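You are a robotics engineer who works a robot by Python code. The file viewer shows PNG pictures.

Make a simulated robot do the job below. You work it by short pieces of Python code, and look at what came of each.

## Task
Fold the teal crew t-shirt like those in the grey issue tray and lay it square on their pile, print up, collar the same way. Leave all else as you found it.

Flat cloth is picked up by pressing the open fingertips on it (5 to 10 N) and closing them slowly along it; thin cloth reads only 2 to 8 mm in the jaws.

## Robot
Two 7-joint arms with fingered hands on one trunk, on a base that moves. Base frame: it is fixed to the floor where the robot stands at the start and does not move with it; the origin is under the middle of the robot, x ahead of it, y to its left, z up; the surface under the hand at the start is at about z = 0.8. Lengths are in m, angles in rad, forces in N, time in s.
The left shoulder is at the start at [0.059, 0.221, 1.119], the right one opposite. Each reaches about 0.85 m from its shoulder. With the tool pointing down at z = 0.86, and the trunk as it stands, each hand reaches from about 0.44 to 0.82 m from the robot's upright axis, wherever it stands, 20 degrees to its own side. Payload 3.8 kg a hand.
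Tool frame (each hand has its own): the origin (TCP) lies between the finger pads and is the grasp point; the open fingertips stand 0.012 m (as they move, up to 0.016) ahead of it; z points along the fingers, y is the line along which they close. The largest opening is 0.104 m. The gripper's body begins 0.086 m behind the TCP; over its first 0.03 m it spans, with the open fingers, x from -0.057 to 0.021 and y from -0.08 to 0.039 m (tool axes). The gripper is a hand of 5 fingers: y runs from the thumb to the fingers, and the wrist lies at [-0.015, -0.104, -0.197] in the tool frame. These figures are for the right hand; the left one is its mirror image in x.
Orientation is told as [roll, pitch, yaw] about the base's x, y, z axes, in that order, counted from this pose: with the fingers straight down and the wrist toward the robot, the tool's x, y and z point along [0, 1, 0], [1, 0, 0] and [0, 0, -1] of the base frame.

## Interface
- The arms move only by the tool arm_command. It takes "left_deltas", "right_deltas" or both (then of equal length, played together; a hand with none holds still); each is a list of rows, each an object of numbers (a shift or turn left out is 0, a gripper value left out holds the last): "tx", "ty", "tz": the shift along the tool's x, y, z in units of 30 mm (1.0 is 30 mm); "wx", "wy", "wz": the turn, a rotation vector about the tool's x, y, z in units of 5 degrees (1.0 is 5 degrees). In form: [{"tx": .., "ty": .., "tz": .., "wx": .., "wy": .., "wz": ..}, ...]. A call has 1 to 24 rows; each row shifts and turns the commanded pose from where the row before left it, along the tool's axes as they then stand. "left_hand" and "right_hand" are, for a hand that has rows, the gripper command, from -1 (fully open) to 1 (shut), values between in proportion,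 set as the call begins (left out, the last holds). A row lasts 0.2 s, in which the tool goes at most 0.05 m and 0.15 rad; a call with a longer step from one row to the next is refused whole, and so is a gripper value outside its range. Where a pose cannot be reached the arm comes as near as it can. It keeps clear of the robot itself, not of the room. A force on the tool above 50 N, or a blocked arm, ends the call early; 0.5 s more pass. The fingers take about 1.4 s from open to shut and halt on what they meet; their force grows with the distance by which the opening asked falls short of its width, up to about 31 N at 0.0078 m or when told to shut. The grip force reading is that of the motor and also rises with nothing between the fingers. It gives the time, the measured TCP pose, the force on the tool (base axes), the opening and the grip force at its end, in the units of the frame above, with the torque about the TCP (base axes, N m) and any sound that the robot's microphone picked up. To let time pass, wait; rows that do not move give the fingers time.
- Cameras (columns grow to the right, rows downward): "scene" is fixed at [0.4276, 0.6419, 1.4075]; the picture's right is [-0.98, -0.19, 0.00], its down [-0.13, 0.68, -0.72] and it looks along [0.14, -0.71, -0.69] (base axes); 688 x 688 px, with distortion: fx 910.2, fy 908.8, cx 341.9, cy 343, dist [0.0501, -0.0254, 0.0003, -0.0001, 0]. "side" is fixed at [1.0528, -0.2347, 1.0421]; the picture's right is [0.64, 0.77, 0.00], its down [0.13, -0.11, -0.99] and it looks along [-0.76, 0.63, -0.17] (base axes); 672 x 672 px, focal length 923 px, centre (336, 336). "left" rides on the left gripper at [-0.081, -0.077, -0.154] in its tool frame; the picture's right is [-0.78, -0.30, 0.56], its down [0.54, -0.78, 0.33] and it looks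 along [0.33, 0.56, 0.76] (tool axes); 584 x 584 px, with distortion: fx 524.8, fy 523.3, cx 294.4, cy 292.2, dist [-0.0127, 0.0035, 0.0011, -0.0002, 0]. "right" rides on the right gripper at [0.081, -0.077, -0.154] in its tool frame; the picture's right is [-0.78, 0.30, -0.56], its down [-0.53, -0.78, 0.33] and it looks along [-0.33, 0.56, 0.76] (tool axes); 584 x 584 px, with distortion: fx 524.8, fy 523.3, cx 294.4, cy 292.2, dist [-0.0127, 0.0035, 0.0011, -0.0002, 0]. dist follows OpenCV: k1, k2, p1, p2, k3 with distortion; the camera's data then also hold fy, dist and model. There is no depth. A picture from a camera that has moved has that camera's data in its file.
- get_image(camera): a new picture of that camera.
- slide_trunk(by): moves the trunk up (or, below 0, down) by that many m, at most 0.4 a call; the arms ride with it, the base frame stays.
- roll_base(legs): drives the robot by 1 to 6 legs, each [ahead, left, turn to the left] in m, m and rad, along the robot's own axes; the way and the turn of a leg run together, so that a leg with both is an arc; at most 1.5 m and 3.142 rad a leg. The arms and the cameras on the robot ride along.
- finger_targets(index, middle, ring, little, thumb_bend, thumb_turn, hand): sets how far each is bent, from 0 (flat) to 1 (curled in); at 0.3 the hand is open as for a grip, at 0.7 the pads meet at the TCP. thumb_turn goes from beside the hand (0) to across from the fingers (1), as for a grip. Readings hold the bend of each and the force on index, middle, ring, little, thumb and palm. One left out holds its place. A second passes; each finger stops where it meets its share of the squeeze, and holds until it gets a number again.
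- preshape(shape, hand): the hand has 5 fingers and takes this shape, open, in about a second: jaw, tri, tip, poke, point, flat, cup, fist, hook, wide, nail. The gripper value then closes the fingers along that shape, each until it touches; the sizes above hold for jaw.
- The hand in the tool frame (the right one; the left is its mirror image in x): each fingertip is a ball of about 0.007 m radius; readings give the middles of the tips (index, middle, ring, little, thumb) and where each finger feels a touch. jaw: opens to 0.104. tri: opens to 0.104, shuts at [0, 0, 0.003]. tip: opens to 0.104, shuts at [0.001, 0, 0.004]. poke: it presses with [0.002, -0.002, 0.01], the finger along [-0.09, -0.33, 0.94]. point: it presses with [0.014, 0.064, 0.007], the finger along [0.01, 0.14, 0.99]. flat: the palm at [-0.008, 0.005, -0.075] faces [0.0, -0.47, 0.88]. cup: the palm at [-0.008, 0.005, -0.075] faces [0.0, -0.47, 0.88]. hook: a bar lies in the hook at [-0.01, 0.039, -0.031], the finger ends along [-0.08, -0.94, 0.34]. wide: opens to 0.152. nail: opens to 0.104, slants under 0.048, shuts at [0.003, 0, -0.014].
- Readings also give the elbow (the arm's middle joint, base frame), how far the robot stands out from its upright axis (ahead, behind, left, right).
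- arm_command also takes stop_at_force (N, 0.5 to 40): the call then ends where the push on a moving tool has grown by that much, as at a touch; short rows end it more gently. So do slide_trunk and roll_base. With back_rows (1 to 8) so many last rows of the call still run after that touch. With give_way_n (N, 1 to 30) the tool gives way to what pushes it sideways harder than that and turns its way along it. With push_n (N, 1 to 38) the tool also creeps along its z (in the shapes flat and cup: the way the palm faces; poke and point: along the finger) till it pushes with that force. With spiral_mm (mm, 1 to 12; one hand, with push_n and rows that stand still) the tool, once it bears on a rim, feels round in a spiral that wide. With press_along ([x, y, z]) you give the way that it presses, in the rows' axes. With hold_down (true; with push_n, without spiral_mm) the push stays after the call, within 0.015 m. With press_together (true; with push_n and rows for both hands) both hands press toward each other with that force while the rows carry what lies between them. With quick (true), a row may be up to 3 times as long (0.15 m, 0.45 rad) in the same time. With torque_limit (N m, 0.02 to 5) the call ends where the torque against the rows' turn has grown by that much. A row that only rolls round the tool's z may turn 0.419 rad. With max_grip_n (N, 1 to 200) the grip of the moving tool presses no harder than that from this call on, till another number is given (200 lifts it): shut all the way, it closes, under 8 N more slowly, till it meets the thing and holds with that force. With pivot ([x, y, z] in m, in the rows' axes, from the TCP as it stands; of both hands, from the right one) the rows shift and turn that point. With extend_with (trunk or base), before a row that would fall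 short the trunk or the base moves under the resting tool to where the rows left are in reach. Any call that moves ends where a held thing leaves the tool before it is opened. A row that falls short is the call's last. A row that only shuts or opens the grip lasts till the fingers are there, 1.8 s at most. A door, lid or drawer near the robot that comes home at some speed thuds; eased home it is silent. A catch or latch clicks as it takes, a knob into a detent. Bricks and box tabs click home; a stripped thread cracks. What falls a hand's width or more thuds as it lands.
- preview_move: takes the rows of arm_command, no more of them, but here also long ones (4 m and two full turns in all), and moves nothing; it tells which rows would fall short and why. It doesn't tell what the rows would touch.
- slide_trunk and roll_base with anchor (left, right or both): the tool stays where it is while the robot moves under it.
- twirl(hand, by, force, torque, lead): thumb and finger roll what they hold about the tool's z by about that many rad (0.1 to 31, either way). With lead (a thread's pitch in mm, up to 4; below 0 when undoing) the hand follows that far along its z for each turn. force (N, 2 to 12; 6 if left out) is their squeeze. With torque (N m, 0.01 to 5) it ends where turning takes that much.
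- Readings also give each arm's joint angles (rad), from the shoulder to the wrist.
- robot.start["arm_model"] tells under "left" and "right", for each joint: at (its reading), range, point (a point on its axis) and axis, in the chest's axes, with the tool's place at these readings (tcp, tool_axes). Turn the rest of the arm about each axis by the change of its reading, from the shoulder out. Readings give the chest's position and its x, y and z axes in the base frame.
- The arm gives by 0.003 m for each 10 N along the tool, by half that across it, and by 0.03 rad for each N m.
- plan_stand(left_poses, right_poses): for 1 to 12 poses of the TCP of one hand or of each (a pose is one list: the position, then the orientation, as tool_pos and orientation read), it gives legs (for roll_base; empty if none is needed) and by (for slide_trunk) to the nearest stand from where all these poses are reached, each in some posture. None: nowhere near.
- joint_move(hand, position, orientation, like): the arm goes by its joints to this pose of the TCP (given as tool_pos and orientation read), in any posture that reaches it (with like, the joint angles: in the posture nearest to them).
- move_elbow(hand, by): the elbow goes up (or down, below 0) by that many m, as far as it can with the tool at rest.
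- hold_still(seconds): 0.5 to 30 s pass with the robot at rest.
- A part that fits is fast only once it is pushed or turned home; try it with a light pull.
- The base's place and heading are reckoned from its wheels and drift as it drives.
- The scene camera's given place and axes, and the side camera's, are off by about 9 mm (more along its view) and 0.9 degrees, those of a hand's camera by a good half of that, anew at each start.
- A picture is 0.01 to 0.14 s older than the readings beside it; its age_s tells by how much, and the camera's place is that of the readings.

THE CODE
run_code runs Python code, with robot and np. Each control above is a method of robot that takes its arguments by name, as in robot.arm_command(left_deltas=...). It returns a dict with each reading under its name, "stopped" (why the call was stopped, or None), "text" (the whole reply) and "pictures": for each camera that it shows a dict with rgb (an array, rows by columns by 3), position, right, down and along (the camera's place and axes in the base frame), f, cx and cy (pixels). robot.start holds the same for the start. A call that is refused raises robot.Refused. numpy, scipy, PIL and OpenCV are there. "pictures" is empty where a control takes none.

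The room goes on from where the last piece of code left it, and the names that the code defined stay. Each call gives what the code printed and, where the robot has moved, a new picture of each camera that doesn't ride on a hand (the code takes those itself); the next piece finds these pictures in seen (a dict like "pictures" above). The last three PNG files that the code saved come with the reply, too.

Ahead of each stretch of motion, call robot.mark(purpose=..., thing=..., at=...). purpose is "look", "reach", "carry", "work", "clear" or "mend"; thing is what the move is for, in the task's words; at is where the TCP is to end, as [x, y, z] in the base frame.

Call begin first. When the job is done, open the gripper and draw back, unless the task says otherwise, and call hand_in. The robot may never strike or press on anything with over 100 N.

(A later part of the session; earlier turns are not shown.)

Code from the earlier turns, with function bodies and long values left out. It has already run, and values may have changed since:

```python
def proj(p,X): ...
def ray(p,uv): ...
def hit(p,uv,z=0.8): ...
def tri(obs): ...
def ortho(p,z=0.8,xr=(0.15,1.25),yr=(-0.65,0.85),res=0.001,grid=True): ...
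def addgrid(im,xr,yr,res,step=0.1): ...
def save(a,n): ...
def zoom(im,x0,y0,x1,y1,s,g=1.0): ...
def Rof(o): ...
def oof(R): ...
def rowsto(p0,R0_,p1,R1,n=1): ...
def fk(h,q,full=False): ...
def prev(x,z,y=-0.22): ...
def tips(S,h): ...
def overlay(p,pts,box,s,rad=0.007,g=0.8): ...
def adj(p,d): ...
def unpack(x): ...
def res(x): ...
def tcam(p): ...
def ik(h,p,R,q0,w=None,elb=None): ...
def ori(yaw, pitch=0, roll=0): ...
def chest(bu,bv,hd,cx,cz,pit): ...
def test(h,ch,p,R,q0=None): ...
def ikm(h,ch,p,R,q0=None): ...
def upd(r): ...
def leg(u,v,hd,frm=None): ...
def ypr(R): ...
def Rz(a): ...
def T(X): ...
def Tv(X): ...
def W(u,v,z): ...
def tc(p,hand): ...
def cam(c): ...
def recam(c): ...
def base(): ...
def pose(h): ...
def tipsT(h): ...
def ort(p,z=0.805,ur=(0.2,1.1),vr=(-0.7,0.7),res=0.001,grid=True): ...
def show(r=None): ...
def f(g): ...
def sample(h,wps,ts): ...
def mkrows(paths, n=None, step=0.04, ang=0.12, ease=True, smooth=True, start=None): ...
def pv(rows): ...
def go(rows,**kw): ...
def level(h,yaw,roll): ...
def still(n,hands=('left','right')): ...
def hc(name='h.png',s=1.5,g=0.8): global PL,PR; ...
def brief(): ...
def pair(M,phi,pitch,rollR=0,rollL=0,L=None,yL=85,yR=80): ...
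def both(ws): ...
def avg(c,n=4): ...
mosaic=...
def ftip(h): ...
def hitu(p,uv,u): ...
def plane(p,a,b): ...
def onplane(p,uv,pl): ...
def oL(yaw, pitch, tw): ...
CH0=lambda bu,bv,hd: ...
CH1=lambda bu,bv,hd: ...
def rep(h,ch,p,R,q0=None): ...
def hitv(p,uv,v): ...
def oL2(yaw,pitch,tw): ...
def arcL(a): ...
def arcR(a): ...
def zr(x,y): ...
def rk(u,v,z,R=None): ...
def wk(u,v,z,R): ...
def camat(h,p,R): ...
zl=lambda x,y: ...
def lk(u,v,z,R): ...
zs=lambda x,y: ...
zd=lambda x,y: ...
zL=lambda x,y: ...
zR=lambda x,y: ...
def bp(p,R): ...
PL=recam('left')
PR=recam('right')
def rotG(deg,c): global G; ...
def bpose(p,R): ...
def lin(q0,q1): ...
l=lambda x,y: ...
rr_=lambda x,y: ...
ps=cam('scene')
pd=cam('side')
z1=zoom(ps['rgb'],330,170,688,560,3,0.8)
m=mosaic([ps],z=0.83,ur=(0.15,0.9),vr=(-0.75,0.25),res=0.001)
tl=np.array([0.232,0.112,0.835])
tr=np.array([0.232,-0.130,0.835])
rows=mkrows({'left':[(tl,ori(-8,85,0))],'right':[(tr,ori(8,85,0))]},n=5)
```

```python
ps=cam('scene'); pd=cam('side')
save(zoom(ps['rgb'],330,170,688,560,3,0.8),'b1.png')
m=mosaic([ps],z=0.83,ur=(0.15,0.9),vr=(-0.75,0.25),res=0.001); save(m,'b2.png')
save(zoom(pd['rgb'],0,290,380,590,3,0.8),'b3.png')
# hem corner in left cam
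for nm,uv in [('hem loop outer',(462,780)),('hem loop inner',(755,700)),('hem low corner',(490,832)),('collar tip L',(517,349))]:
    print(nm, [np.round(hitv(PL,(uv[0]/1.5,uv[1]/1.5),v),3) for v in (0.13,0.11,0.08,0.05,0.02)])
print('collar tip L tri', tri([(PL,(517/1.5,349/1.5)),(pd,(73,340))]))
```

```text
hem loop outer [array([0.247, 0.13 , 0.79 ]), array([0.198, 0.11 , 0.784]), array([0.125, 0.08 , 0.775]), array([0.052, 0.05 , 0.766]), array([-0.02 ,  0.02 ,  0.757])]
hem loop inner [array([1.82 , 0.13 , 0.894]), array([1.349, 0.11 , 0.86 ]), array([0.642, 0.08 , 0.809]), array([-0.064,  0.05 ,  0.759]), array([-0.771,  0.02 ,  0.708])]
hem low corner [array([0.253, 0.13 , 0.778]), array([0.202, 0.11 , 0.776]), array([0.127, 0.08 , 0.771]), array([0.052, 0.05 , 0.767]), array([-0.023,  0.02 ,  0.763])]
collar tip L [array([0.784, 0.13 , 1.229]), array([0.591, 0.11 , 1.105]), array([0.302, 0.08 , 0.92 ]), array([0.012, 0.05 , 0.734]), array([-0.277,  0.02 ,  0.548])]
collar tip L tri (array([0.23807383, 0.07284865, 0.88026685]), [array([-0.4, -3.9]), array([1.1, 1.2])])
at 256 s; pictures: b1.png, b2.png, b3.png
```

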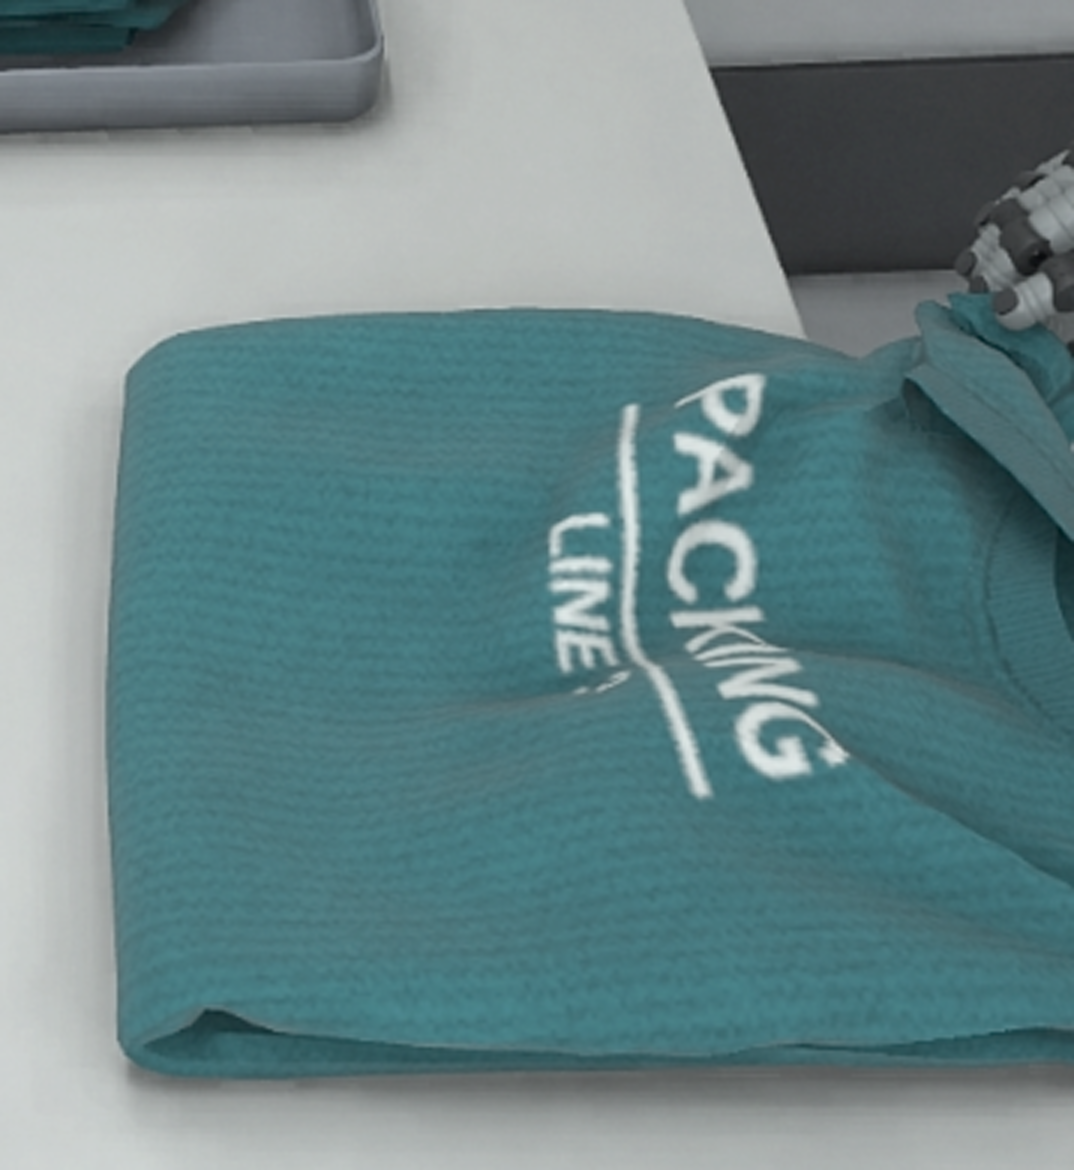

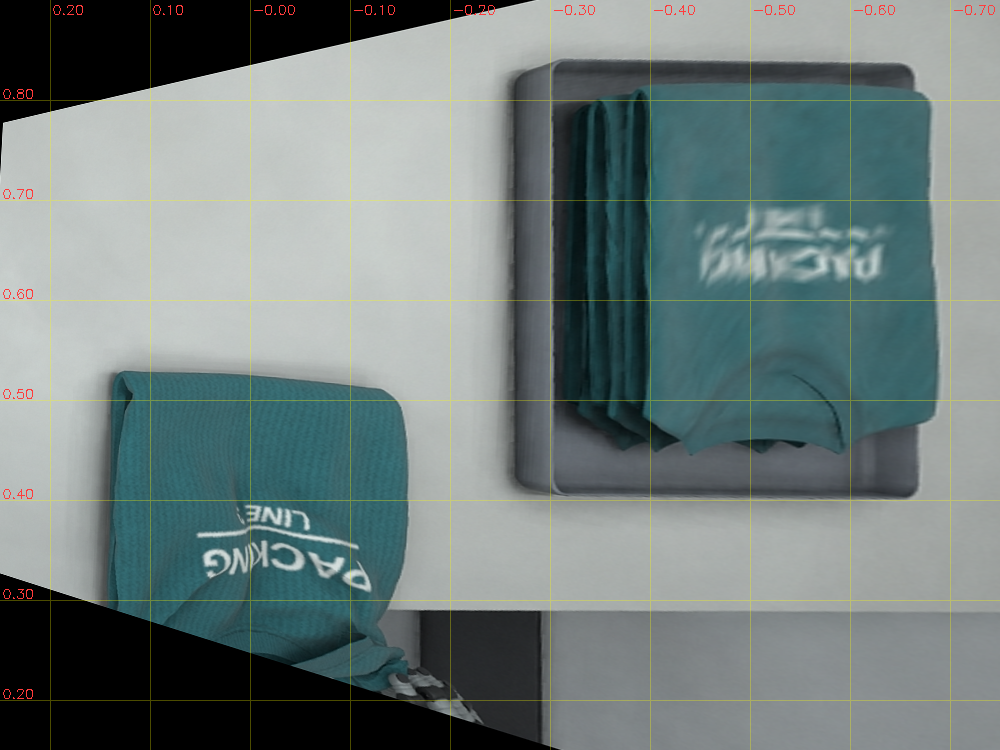

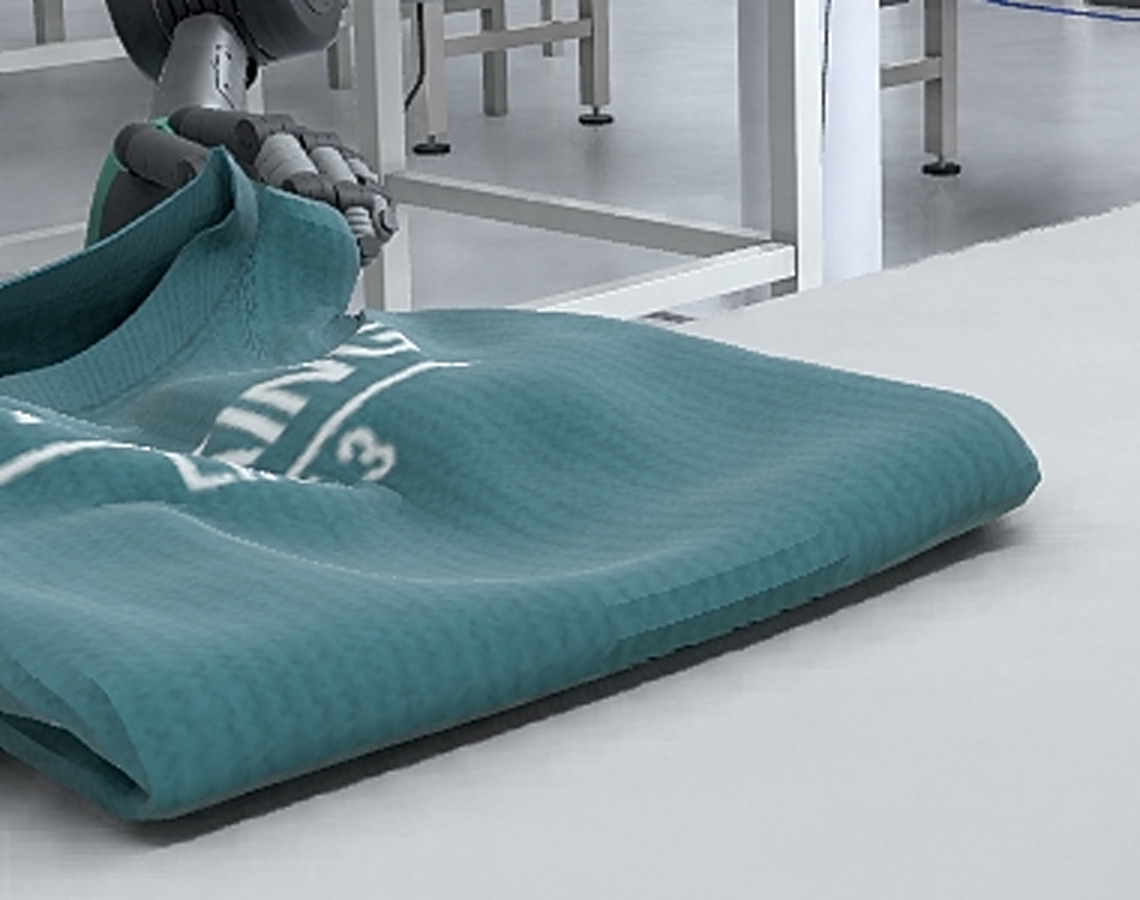

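```python
def pvs(paths,**kw):
    rows=mkrows(paths,**kw); x=robot.preview_move(**rows) if 'left_deltas' in rows or 'right_deltas' in rows else pv(rows)
    return x['text'].split('\n')[0:3]
print(rows.keys() if isinstance(rows,dict) else type(rows))
for (u,z,pt) in [(0.19,0.81,85),(0.17,0.80,85),(0.15,0.80,85),(0.17,0.76,85),(0.19,0.75,85),(0.24,0.745,85),(0.30,0.745,85),(0.17,0.80,70),(0.17,0.76,70)]:
    rr=mkrows({'left':[(np.array([u,0.105,z]),ori(-8,pt,0))],'right':[(np.array([u,-0.125,z]),ori(8,pt,0))]},n=5)
    print(u,z,pt,end=' '); x=pv(rr)
```

```text
dict_keys(['left_deltas', 'right_deltas'])
0.19 0.81 85 5 rows: ["left hand would fall short: row 3, 4, 5 (row 3: the arm would meet the robot's body; short by 0.006 m and 0.0 rad; the last pose is in reach with the trunk moved by -0.1 m; with extend_with the robot looks for a place from which the rows are in reach)", "right hand would fall short: row 3, 4, 5 (row 3: the arm would meet the robot's body; short by 0.003 m and 0.0 rad; the last pose is in reach with the trunk moved by -0.1 m; with extend_with the robot looks for a place from which the rows are in reach)"]
0.17 0.8 85 5 rows: ["left hand would fall short: row 3, 4, 5 (row 3: the arm would meet the robot's body; short by 0.018 m and 0.0 rad; the last pose is in reach with the trunk moved by -0.1 m; with extend_with the robot looks for a place from which the rows are in reach)", "right hand would fall short: row 3, 4, 5 (row 3: the arm would meet the robot's body; short by 0.017 m and 0.0 rad; the last pose is in reach with the trunk moved by -0.1 m; with extend_with the robot looks for a place from which the rows are in reach)"]
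0.15 0.8 85 5 rows: ["left hand would fall short: row 2, 3, 4, 5 (row 2: the arm would meet the robot's body; short by 0.008 m and 0.0 rad; the last pose is in reach with the trunk moved by -0.1 m; with extend_with the robot looks for a place from which the rows are in reach)", "right hand would fall short: row 2, 3, 4, 5 (row 2: the arm would meet the robot's body; short by 0.006 m and 0.0 rad; the last pose is in reach with the trunk moved by -0.1 m; with extend_with the robot looks for a place from which the rows are in reach)"]
0.17 0.76 85 5 rows: ["left hand would fall short: row 2, 3, 4, 5 (row 2: the arm would meet the robot's body; short by 0.008 m and 0.0 rad; no clear posture reaches the last pose from here; it does with the base -0.1 m ahead and 0.0 to the left; it does with the tool turned by [-0.035, 0.524, 0.0] rad about the base axes; with extend_with the robot looks for a place from which the rows are in reach)", "right hand would fall short: row 2, 3, 4, 5 (row 2: the arm would meet the robot's body; short by 0.003 m and 0.0 rad; no clear posture reaches the last pose from here; it does with the base 0.071 m ahead and 0.071 to the left; it does with the tool turned by [-0.052, 0.175, 0.192] rad about the base axes; with extend_with the robot looks for a place from which the rows are in reach)"]
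0.19 0.75 85 5 rows: ["left hand would fall short: row 3, 4, 5 (row 3: the arm would meet the robot's body; short by 0.024 m and 0.0 rad; no clear posture reaches the last pose from here; it does with the base -0.1 m ahead and 0.0 to the left; it does with the tool turned by [0.0, -0.192, -0.192] rad about the base axes; with extend_with the robot looks for a place from which the rows are in reach)", "right hand would fall short: row 3, 4, 5 (row 3: the arm would meet the robot's body; short by 0.012 m and 0.0 rad; no clear posture reaches the last pose from here; it does with the base 0.071 m ahead and 0.071 to the left; it does with the tool turned by [-0.052, 0.175, 0.192] rad about the base axes; with extend_with the robot looks for a place from which the rows are in reach)"]
0.24 0.745 85 5 rows: ['every row is in reach']
0.3 0.745 85 5 rows: ['every row is in reach']
0.17 0.8 70 5 rows: ["left hand would fall short: row 4, 5 (row 4: the arm would meet the robot's body; short by 0.018 m and 0.07 rad; the last pose is in reach with the trunk moved by -0.05 m; with extend_with the robot looks for a place from which the rows are in reach)"]
0.17 0.76 70 5 rows: ["left hand would fall short: row 2, 3, 4, 5 (row 2: the arm would meet the robot's body; short by 0.008 m and 0.017 rad; the last pose is in reach with the trunk moved by -0.1 m; with extend_with the robot looks for a place from which the rows are in reach)", "right hand would fall short: row 2, 3, 4, 5 (row 2: the arm would meet the robot's body; short by 0.003 m and 0.0 rad; the last pose is in reach with the trunk moved by -0.1 m; with extend_with the robot looks for a place from which the rows are in reach)"]
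at 256 s; pictures: scene, side
```

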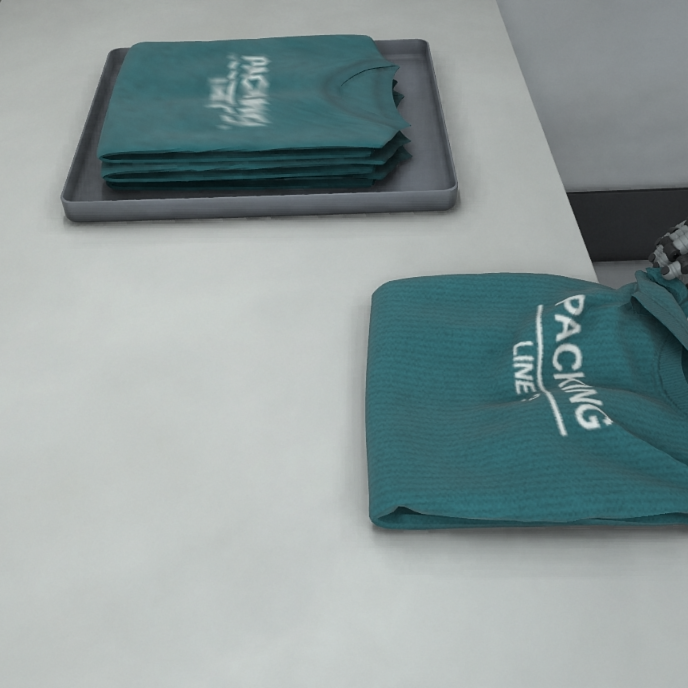

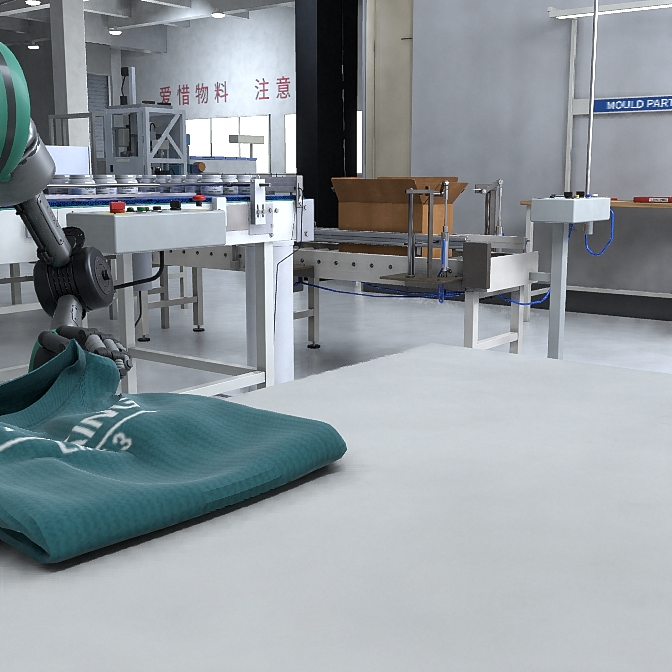

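```python
robot.mark(purpose='clear',thing='teal crew t-shirt',at=W(0.16,0.112,0.825).tolist())
rows=mkrows({'left':[(np.array([0.226,0.113,0.825]),ori(-8,85,0))],'right':[(np.array([0.226,-0.132,0.825]),ori(8,85,0))]},n=3)
r=go(rows,left_hand=0.55,right_hand=0.55)
hc('h0.png')
r=robot.roll_base(legs=[[-0.065,0,0]]); upd(r); show()
hc('h.png')
```

```text
stopped None t 256.6 base [-0.182  0.008 -0.299] trunk [-0.2, 0.256] chest [-0.163  0.005  1.126] pitch 9.9 out [0.43, 0.38, 0.46, 0.49]
left [0.2261 0.113  0.8252] [-9.  85.3 -1.1] F [-0.3 -0.5  1.1] gap 0.0252 gf 0.0 [0.0, 0.1, 0.0, 0.0, 0.0, 0.0] q [-0.065, 0.667, -0.843, 1.874, -2.199, -1.187, 2.344] elb [-0.16  0.39  0.88]
right [ 0.2261 -0.1323  0.825 ] [ 6.3 84.8 -1.6] F [ 0.8 -0.1  0.5] gap 0.0246 gf 0.0 [0.0, 0.0, 0.0, 0.0, 0.0, 0.0] q [-0.047, 0.764, -0.859, 1.895, -2.138, -1.223, 2.377] elb [-0.16 -0.4   0.9 ]
  extra {"left joints allow a turn about the tool's z of": [2.443, -1.396], "right joints allow a turn about the tool's z of": [1.396, -1.745]}
stopped None t 258.7 base [-0.25   0.004 -0.241] trunk [-0.2, 0.256] chest [-0.227  0.005  1.126] pitch 10.0 out [0.43, 0.38, 0.46, 0.49]
left [0.1623 0.1134 0.8246] [-8.7 85.2 -0.8] F [-0.3 -0.2  1. ] gap 0.0252 gf 0.1 [0.0, 0.0, 0.1, 0.0, 0.0, 0.0] q [-0.065, 0.667, -0.843, 1.876, -2.199, -1.187, 2.344] elb [-0.22  0.39  0.88]
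right [ 0.1625 -0.1317  0.8248] [ 6.1 84.7 -1.9] F [0.8 0.1 0.2] gap 0.024 gf 0.0 [0.0, 0.0, 0.1, 0.0, 0.1, 0.0] q [-0.047, 0.764, -0.859, 1.895, -2.136, -1.223, 2.375] elb [-0.22 -0.4   0.89]
at 260 s; pictures: scene, side, h0.png, h.png
```

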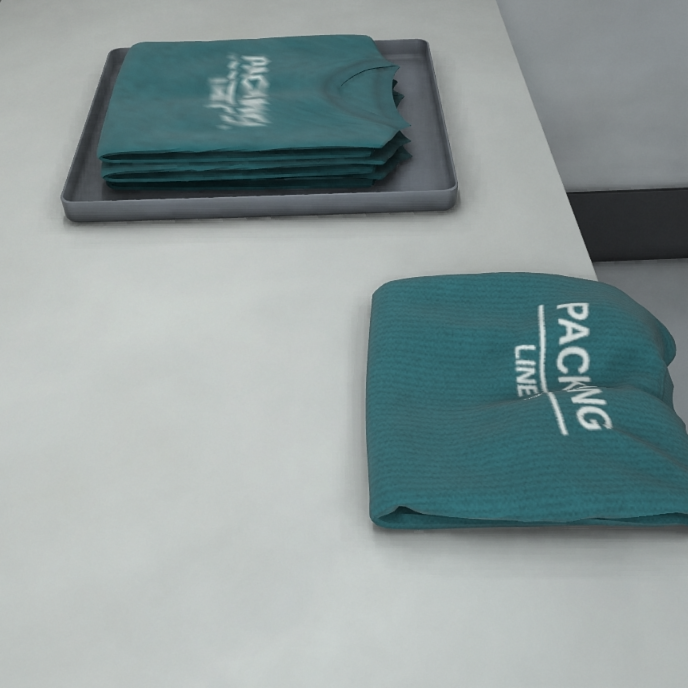

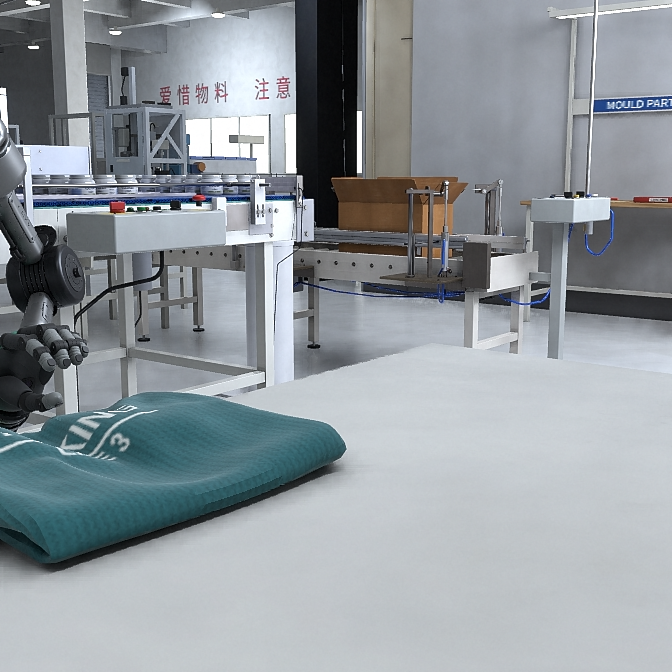

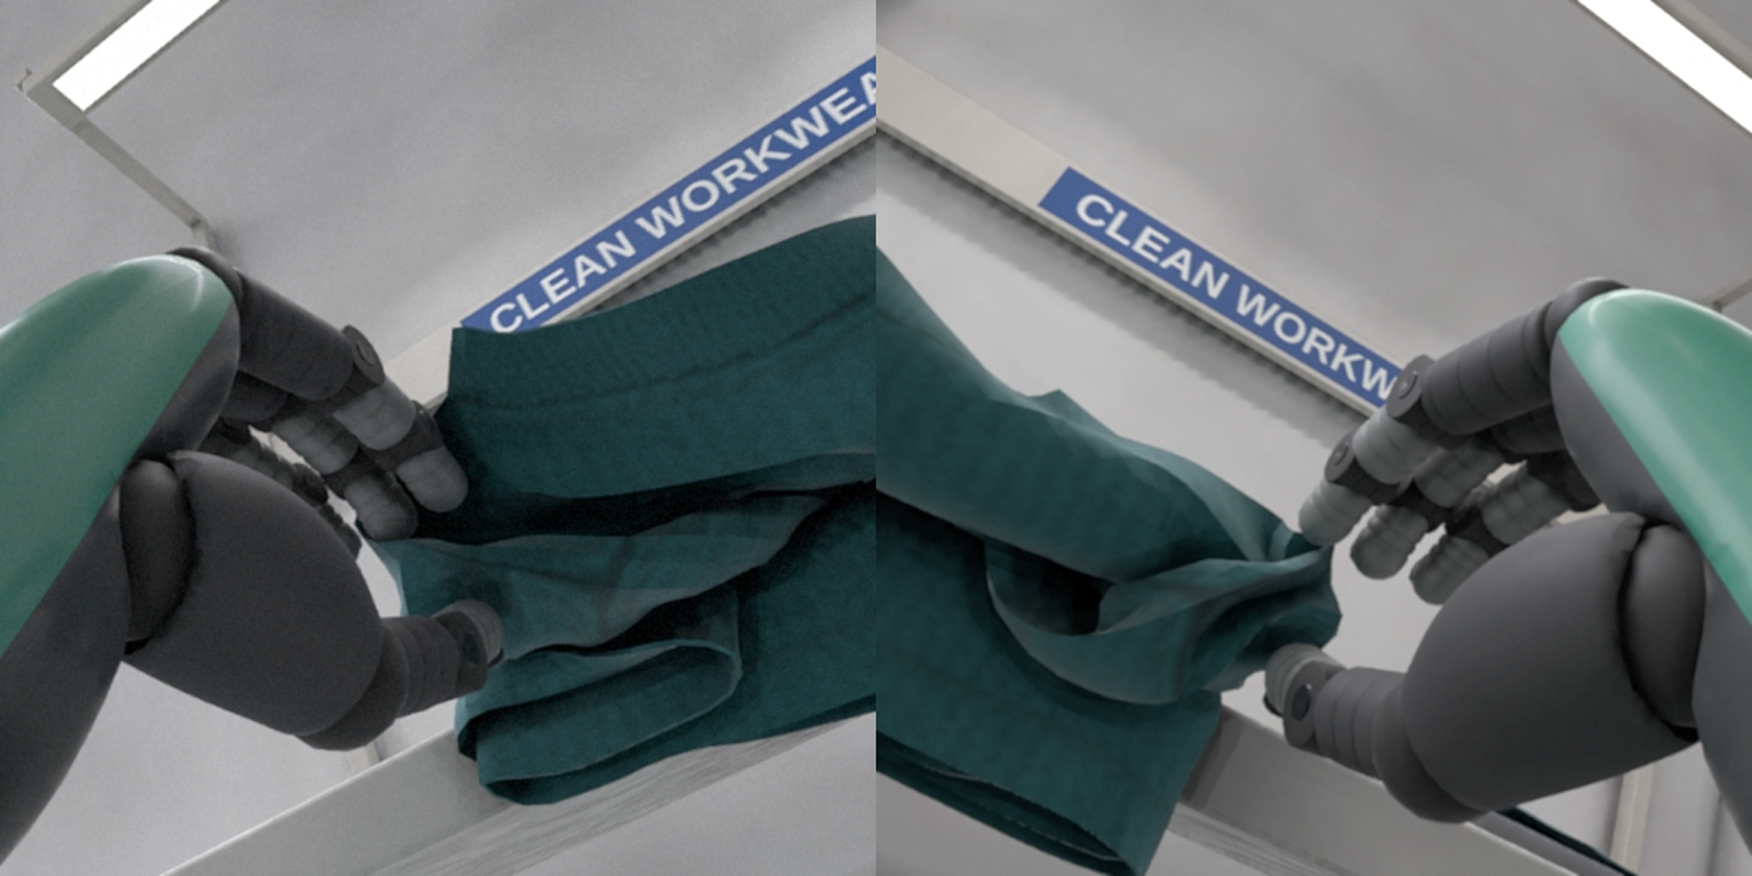

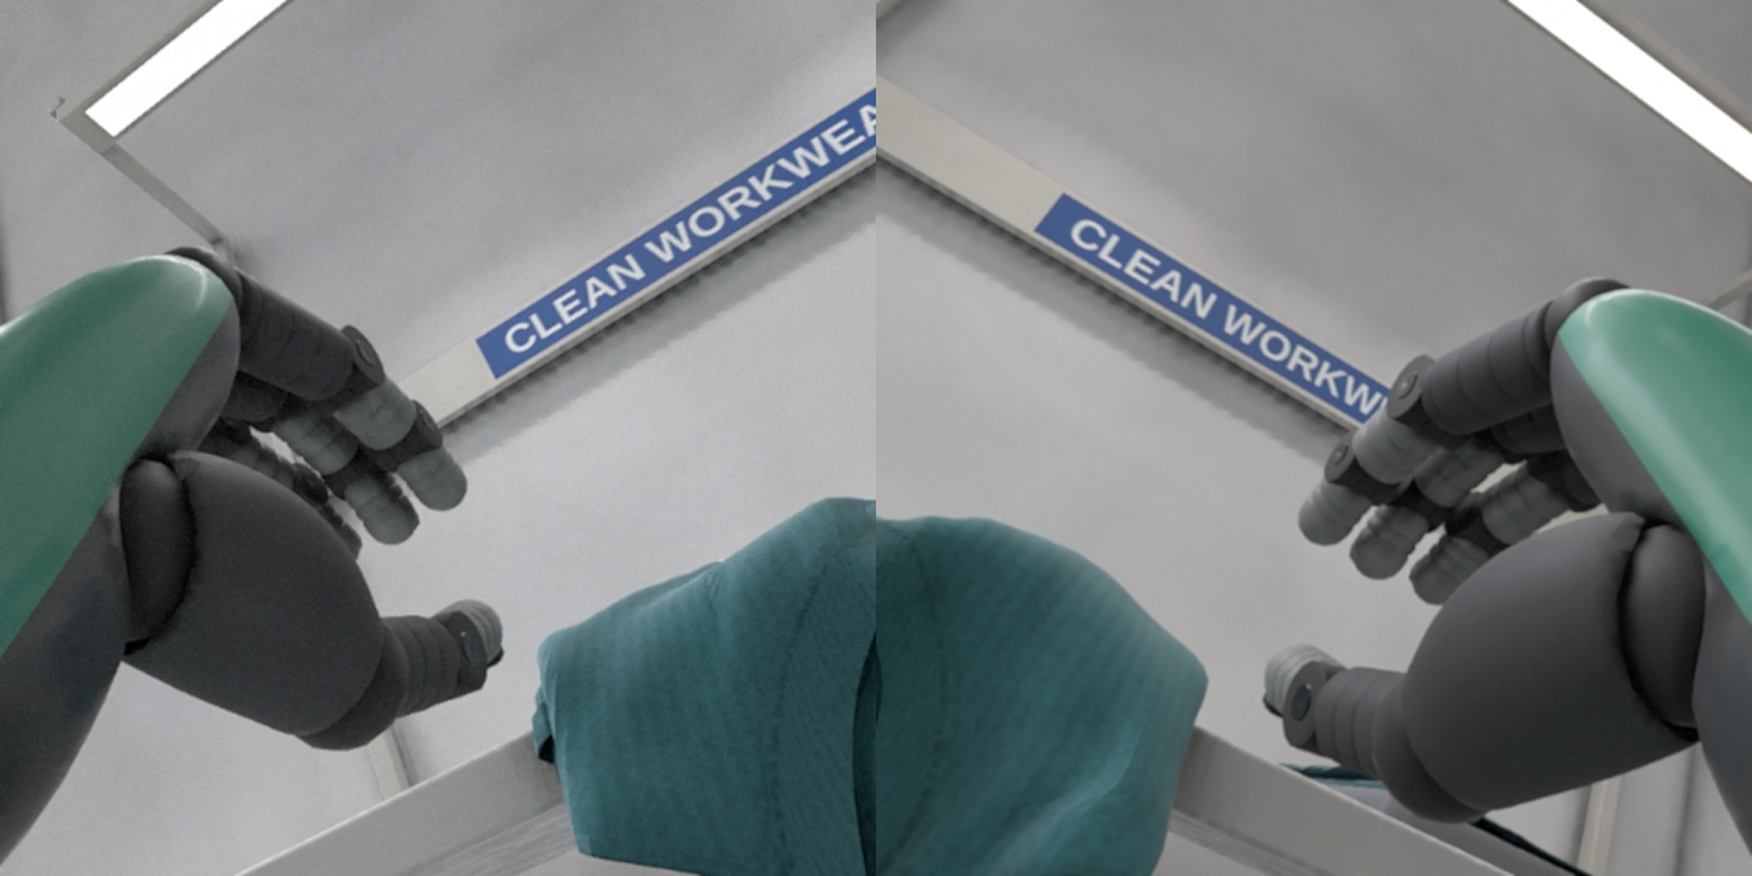

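```python
ps=cam('scene'); pd=cam('side')
PL1,PR1=PL,PR
save(zoom(ps['rgb'],330,230,688,560,3,0.8),'b1.png')
m=mosaic([ps],z=0.825,ur=(0.15,0.9),vr=(-0.75,0.25),res=0.001); save(m,'b2.png')
save(zoom(pd['rgb'],0,290,380,590,3,0.8),'b3.png')
for nm,uv in [('shoulder corner L',(580,850)),('edge top L',(545,640)),('hem bit',(540,755)),('table edge',(533,730))]:
    print(nm, [np.round(hitu(PL,(uv[0]/1.5,uv[1]/1.5),u),3) for u in (0.22,0.24,0.26,0.279)])
for nm,uv in [('R edge top',(1205-876,680)),('R edge mid',(1180-876,790)),('R edge low',(1150-876,874)),('table edge',(1198-876,727))]:
    print(nm, [np.round(hitu(PR,(uv[0]/1.5,uv[1]/1.5),u),3) for u in (0.22,0.24,0.26,0.279)])
print(PL['position'] if 'position' in PL else PL.keys())
```

```text
shoulder corner L [array([0.22 , 0.125, 0.759]), array([0.24 , 0.131, 0.759]), array([0.26 , 0.137, 0.759]), array([0.279, 0.143, 0.759])]
edge top L [array([0.22 , 0.111, 0.811]), array([0.24 , 0.116, 0.816]), array([0.26 , 0.121, 0.821]), array([0.279, 0.125, 0.826])]
hem bit [array([0.22 , 0.125, 0.784]), array([0.24 , 0.131, 0.786]), array([0.26 , 0.138, 0.788]), array([0.279, 0.143, 0.791])]
table edge [array([0.22 , 0.125, 0.791]), array([0.24 , 0.131, 0.793]), array([0.26 , 0.137, 0.796]), array([0.279, 0.142, 0.799])]
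R edge top [array([ 0.22 , -0.126,  0.804]), array([ 0.24 , -0.131,  0.808]), array([ 0.26 , -0.136,  0.811]), array([ 0.279, -0.14 ,  0.815])]
R edge mid [array([ 0.22 , -0.132,  0.775]), array([ 0.24 , -0.137,  0.776]), array([ 0.26 , -0.142,  0.778]), array([ 0.279, -0.148,  0.779])]
R edge low [array([ 0.22 , -0.133,  0.754]), array([ 0.24 , -0.139,  0.754]), array([ 0.26 , -0.144,  0.753]), array([ 0.279, -0.149,  0.752])]
table edge [array([ 0.22 , -0.13 ,  0.792]), array([ 0.24 , -0.135,  0.794]), array([ 0.26 , -0.14 ,  0.797]), array([ 0.279, -0.145,  0.799])]
[-0.00459316  0.05731982  0.75796401]
at 260 s; pictures: b1.png, b2.png, b3.png
```

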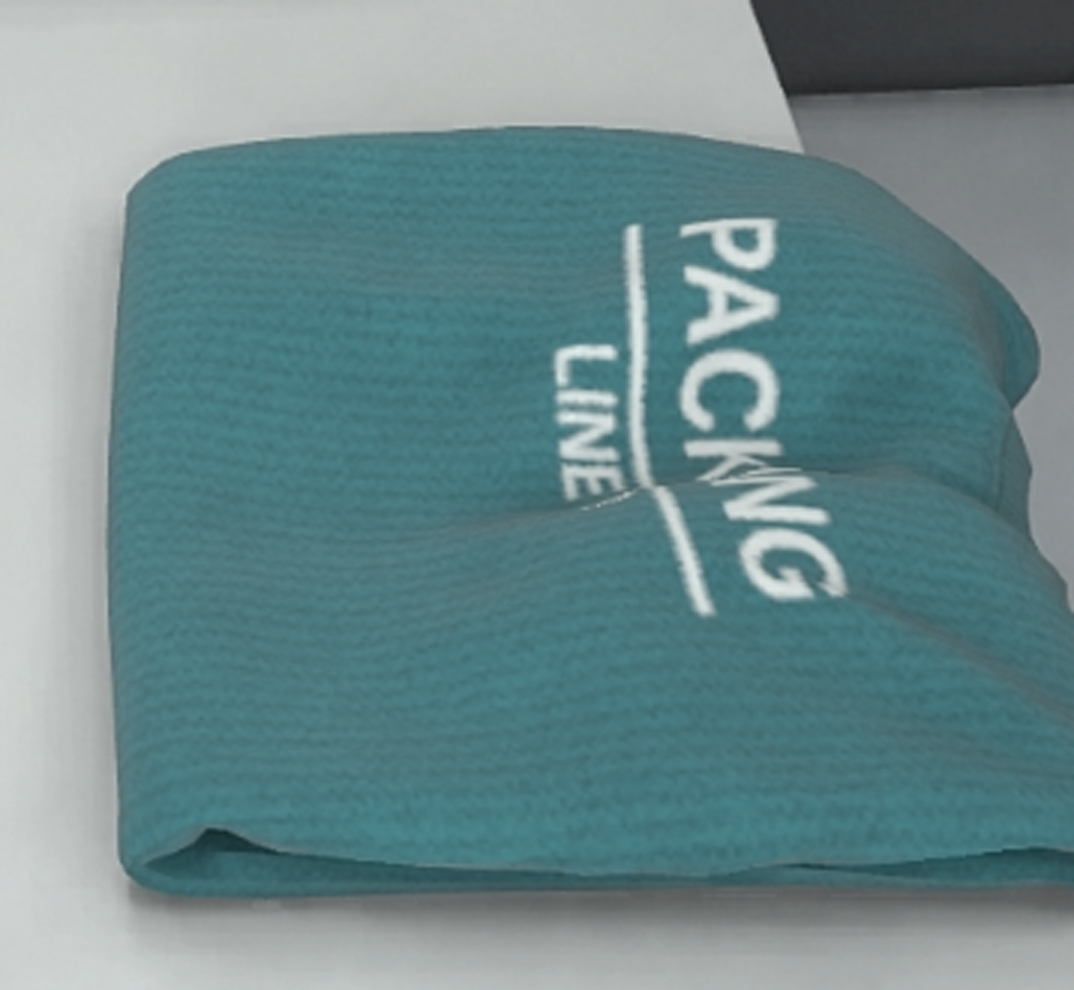

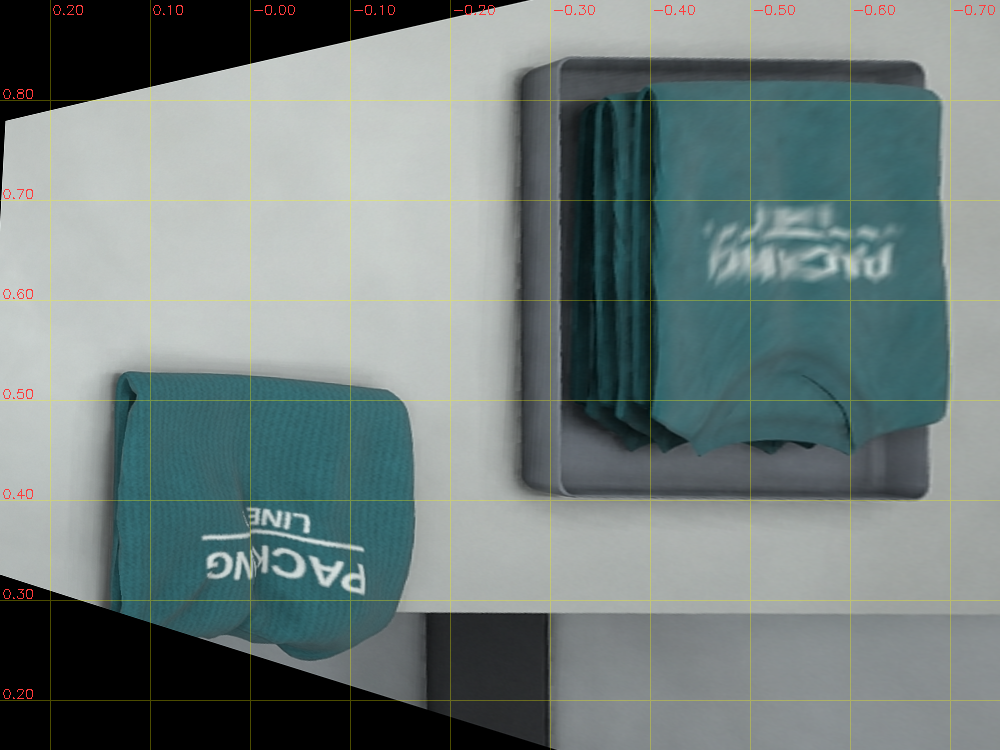

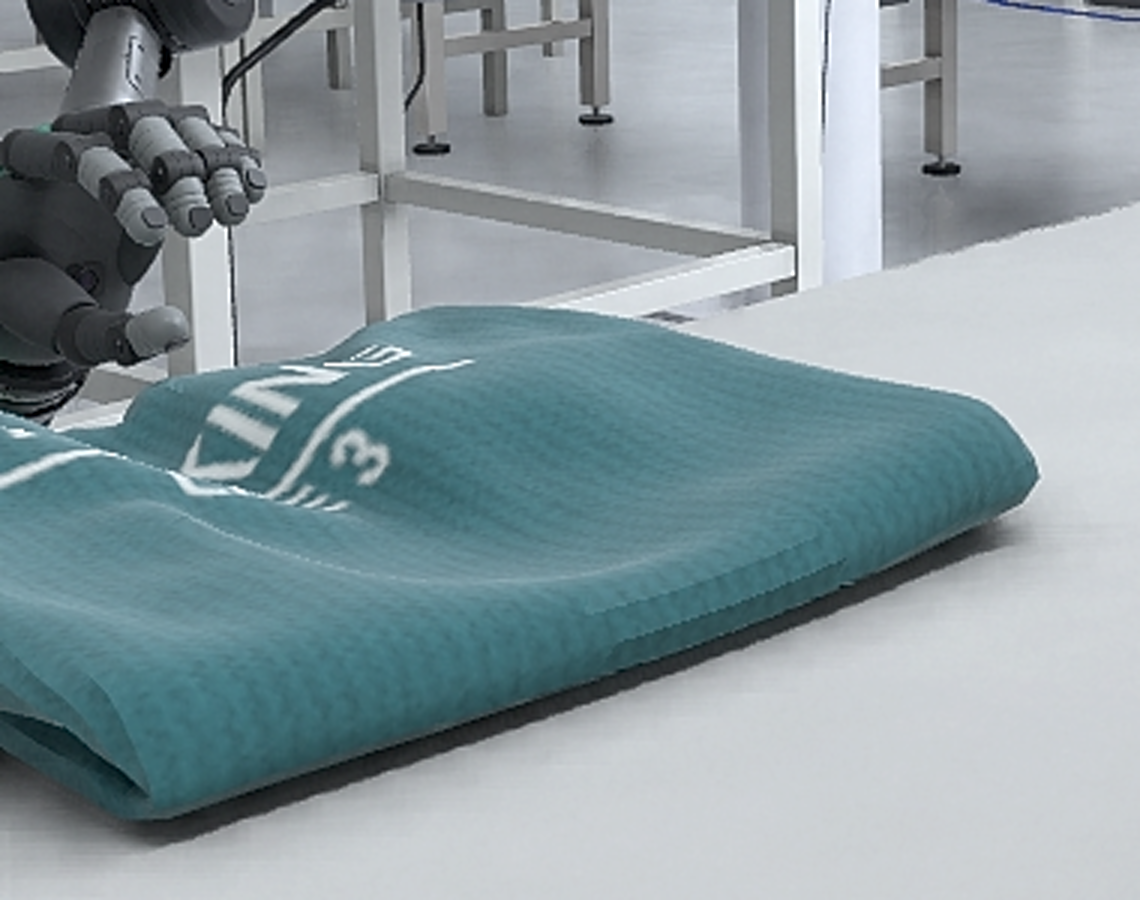

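```python
def chk(u,z,pt,yaw=15,vl=0.10,vr=-0.105):
    rr=mkrows({'left':[(np.array([u,vl,z]),ori(-yaw,pt,0))],'right':[(np.array([u,vr,z]),ori(yaw,pt,0))]},n=6)
    x=robot.preview_move(**rr); print(u,z,pt,yaw,[l[:230] for l in x['text'].split('\n') if 'fingertips' not in l])
for a in [(0.18,0.775,85),(0.18,0.775,95),(0.18,0.775,105),(0.25,0.77,105),(0.25,0.76,100),(0.30,0.79,95),(0.32,0.78,85),(0.265,0.81,85)]:
    chk(*a)
print(np.round(ori(-15,100,0),3))
```

```text
0.18 0.775 85 15 ['every row is in reach']
0.18 0.775 95 15 ['every row is in reach']
0.18 0.775 105 15 ['every row is in reach']
0.25 0.77 105 15 ['every row is in reach']
0.25 0.76 100 15 ['every row is in reach']
0.3 0.79 95 15 ['every row is in reach']
0.32 0.78 85 15 ['every row is in reach']
0.265 0.81 85 15 ['every row is in reach']
[[ 0.259 -0.168  0.951]
 [ 0.966  0.045 -0.255]
 [ 0.     0.985  0.174]]
at 260 s; pictures: scene, side
```

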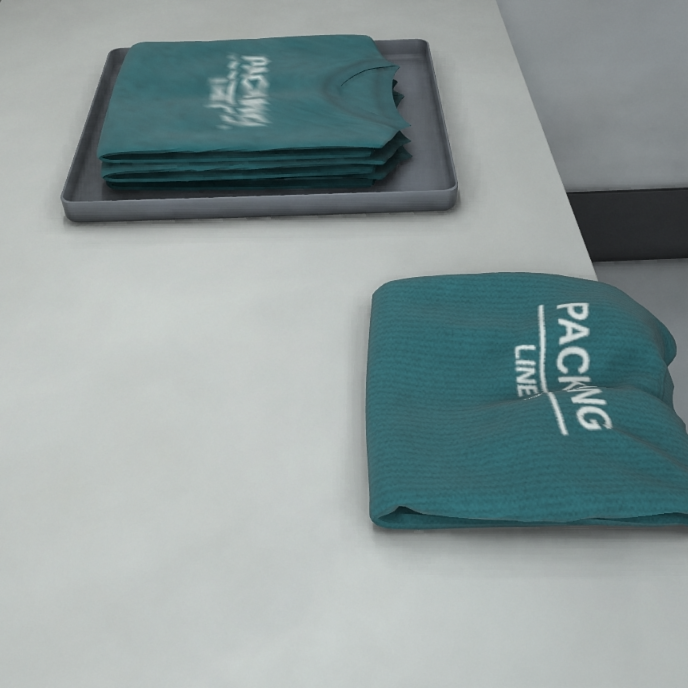

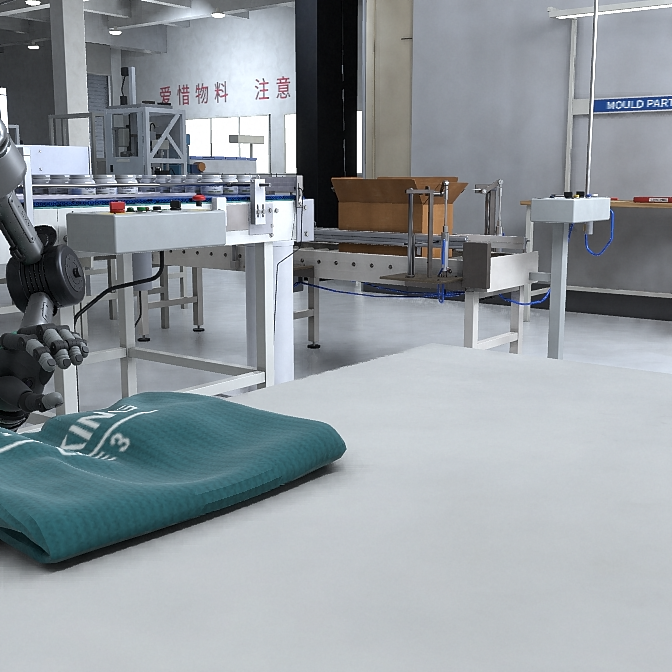

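```python
robot.mark(purpose='reach',thing='open end of the folded t-shirt',at=W(0.262,0.10,0.81).tolist())
rows=mkrows({'left':[(np.array([0.182,0.112,0.765]),ori(-15,90,0))],'right':[(np.array([0.182,-0.12,0.765]),ori(15,90,0))]},n=5)
r=go(rows,left_hand=-1,right_hand=-1)
hc('h.png'); PL2,PR2=PL,PR
print(np.round(tipsT('left'),3)); print(np.round(tipsT('right'),3))
```

```text
stopped None t 261.7 base [-0.25   0.004 -0.241] trunk [-0.2, 0.256] chest [-0.228  0.005  1.126] pitch 9.9 out [0.45, 0.38, 0.44, 0.45]
left [0.1811 0.1121 0.7657] [42.  89.9 56.9] F [-0.  -0.6  1. ] gap 0.0972 gf 0.0 [0.1, 0.0, 0.1, 0.0, 0.0, 0.0] q [0.112, 0.585, -0.939, 1.497, -2.33, -1.337, 2.639] elb [-0.19  0.37  0.86]
right [ 0.1811 -0.1204  0.7653] [171.5  89.7 156.5] F [0.7 0.1 0.5] gap 0.0984 gf 0.1 [0.0, 0.1, 0.1, 0.0, 0.0, 0.0] q [0.134, 0.628, -0.967, 1.492, -2.304, -1.365, 2.66] elb [-0.18 -0.37  0.87]
  extra {"left joints allow a turn about the tool's z of": [2.618, -0.524], "right joints allow a turn about the tool's z of": [0.698, -2.618]}
[[0.182 0.106 0.823]
 [0.188 0.121 0.825]
 [0.188 0.139 0.825]
 [0.176 0.158 0.82 ]
 [0.182 0.113 0.706]]
[[ 0.181 -0.114  0.823]
 [ 0.187 -0.13   0.823]
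 [ 0.19  -0.148  0.825]
 [ 0.175 -0.166  0.82 ]
 [ 0.183 -0.12   0.706]]
at 263 s; pictures: scene, side, h.png
```

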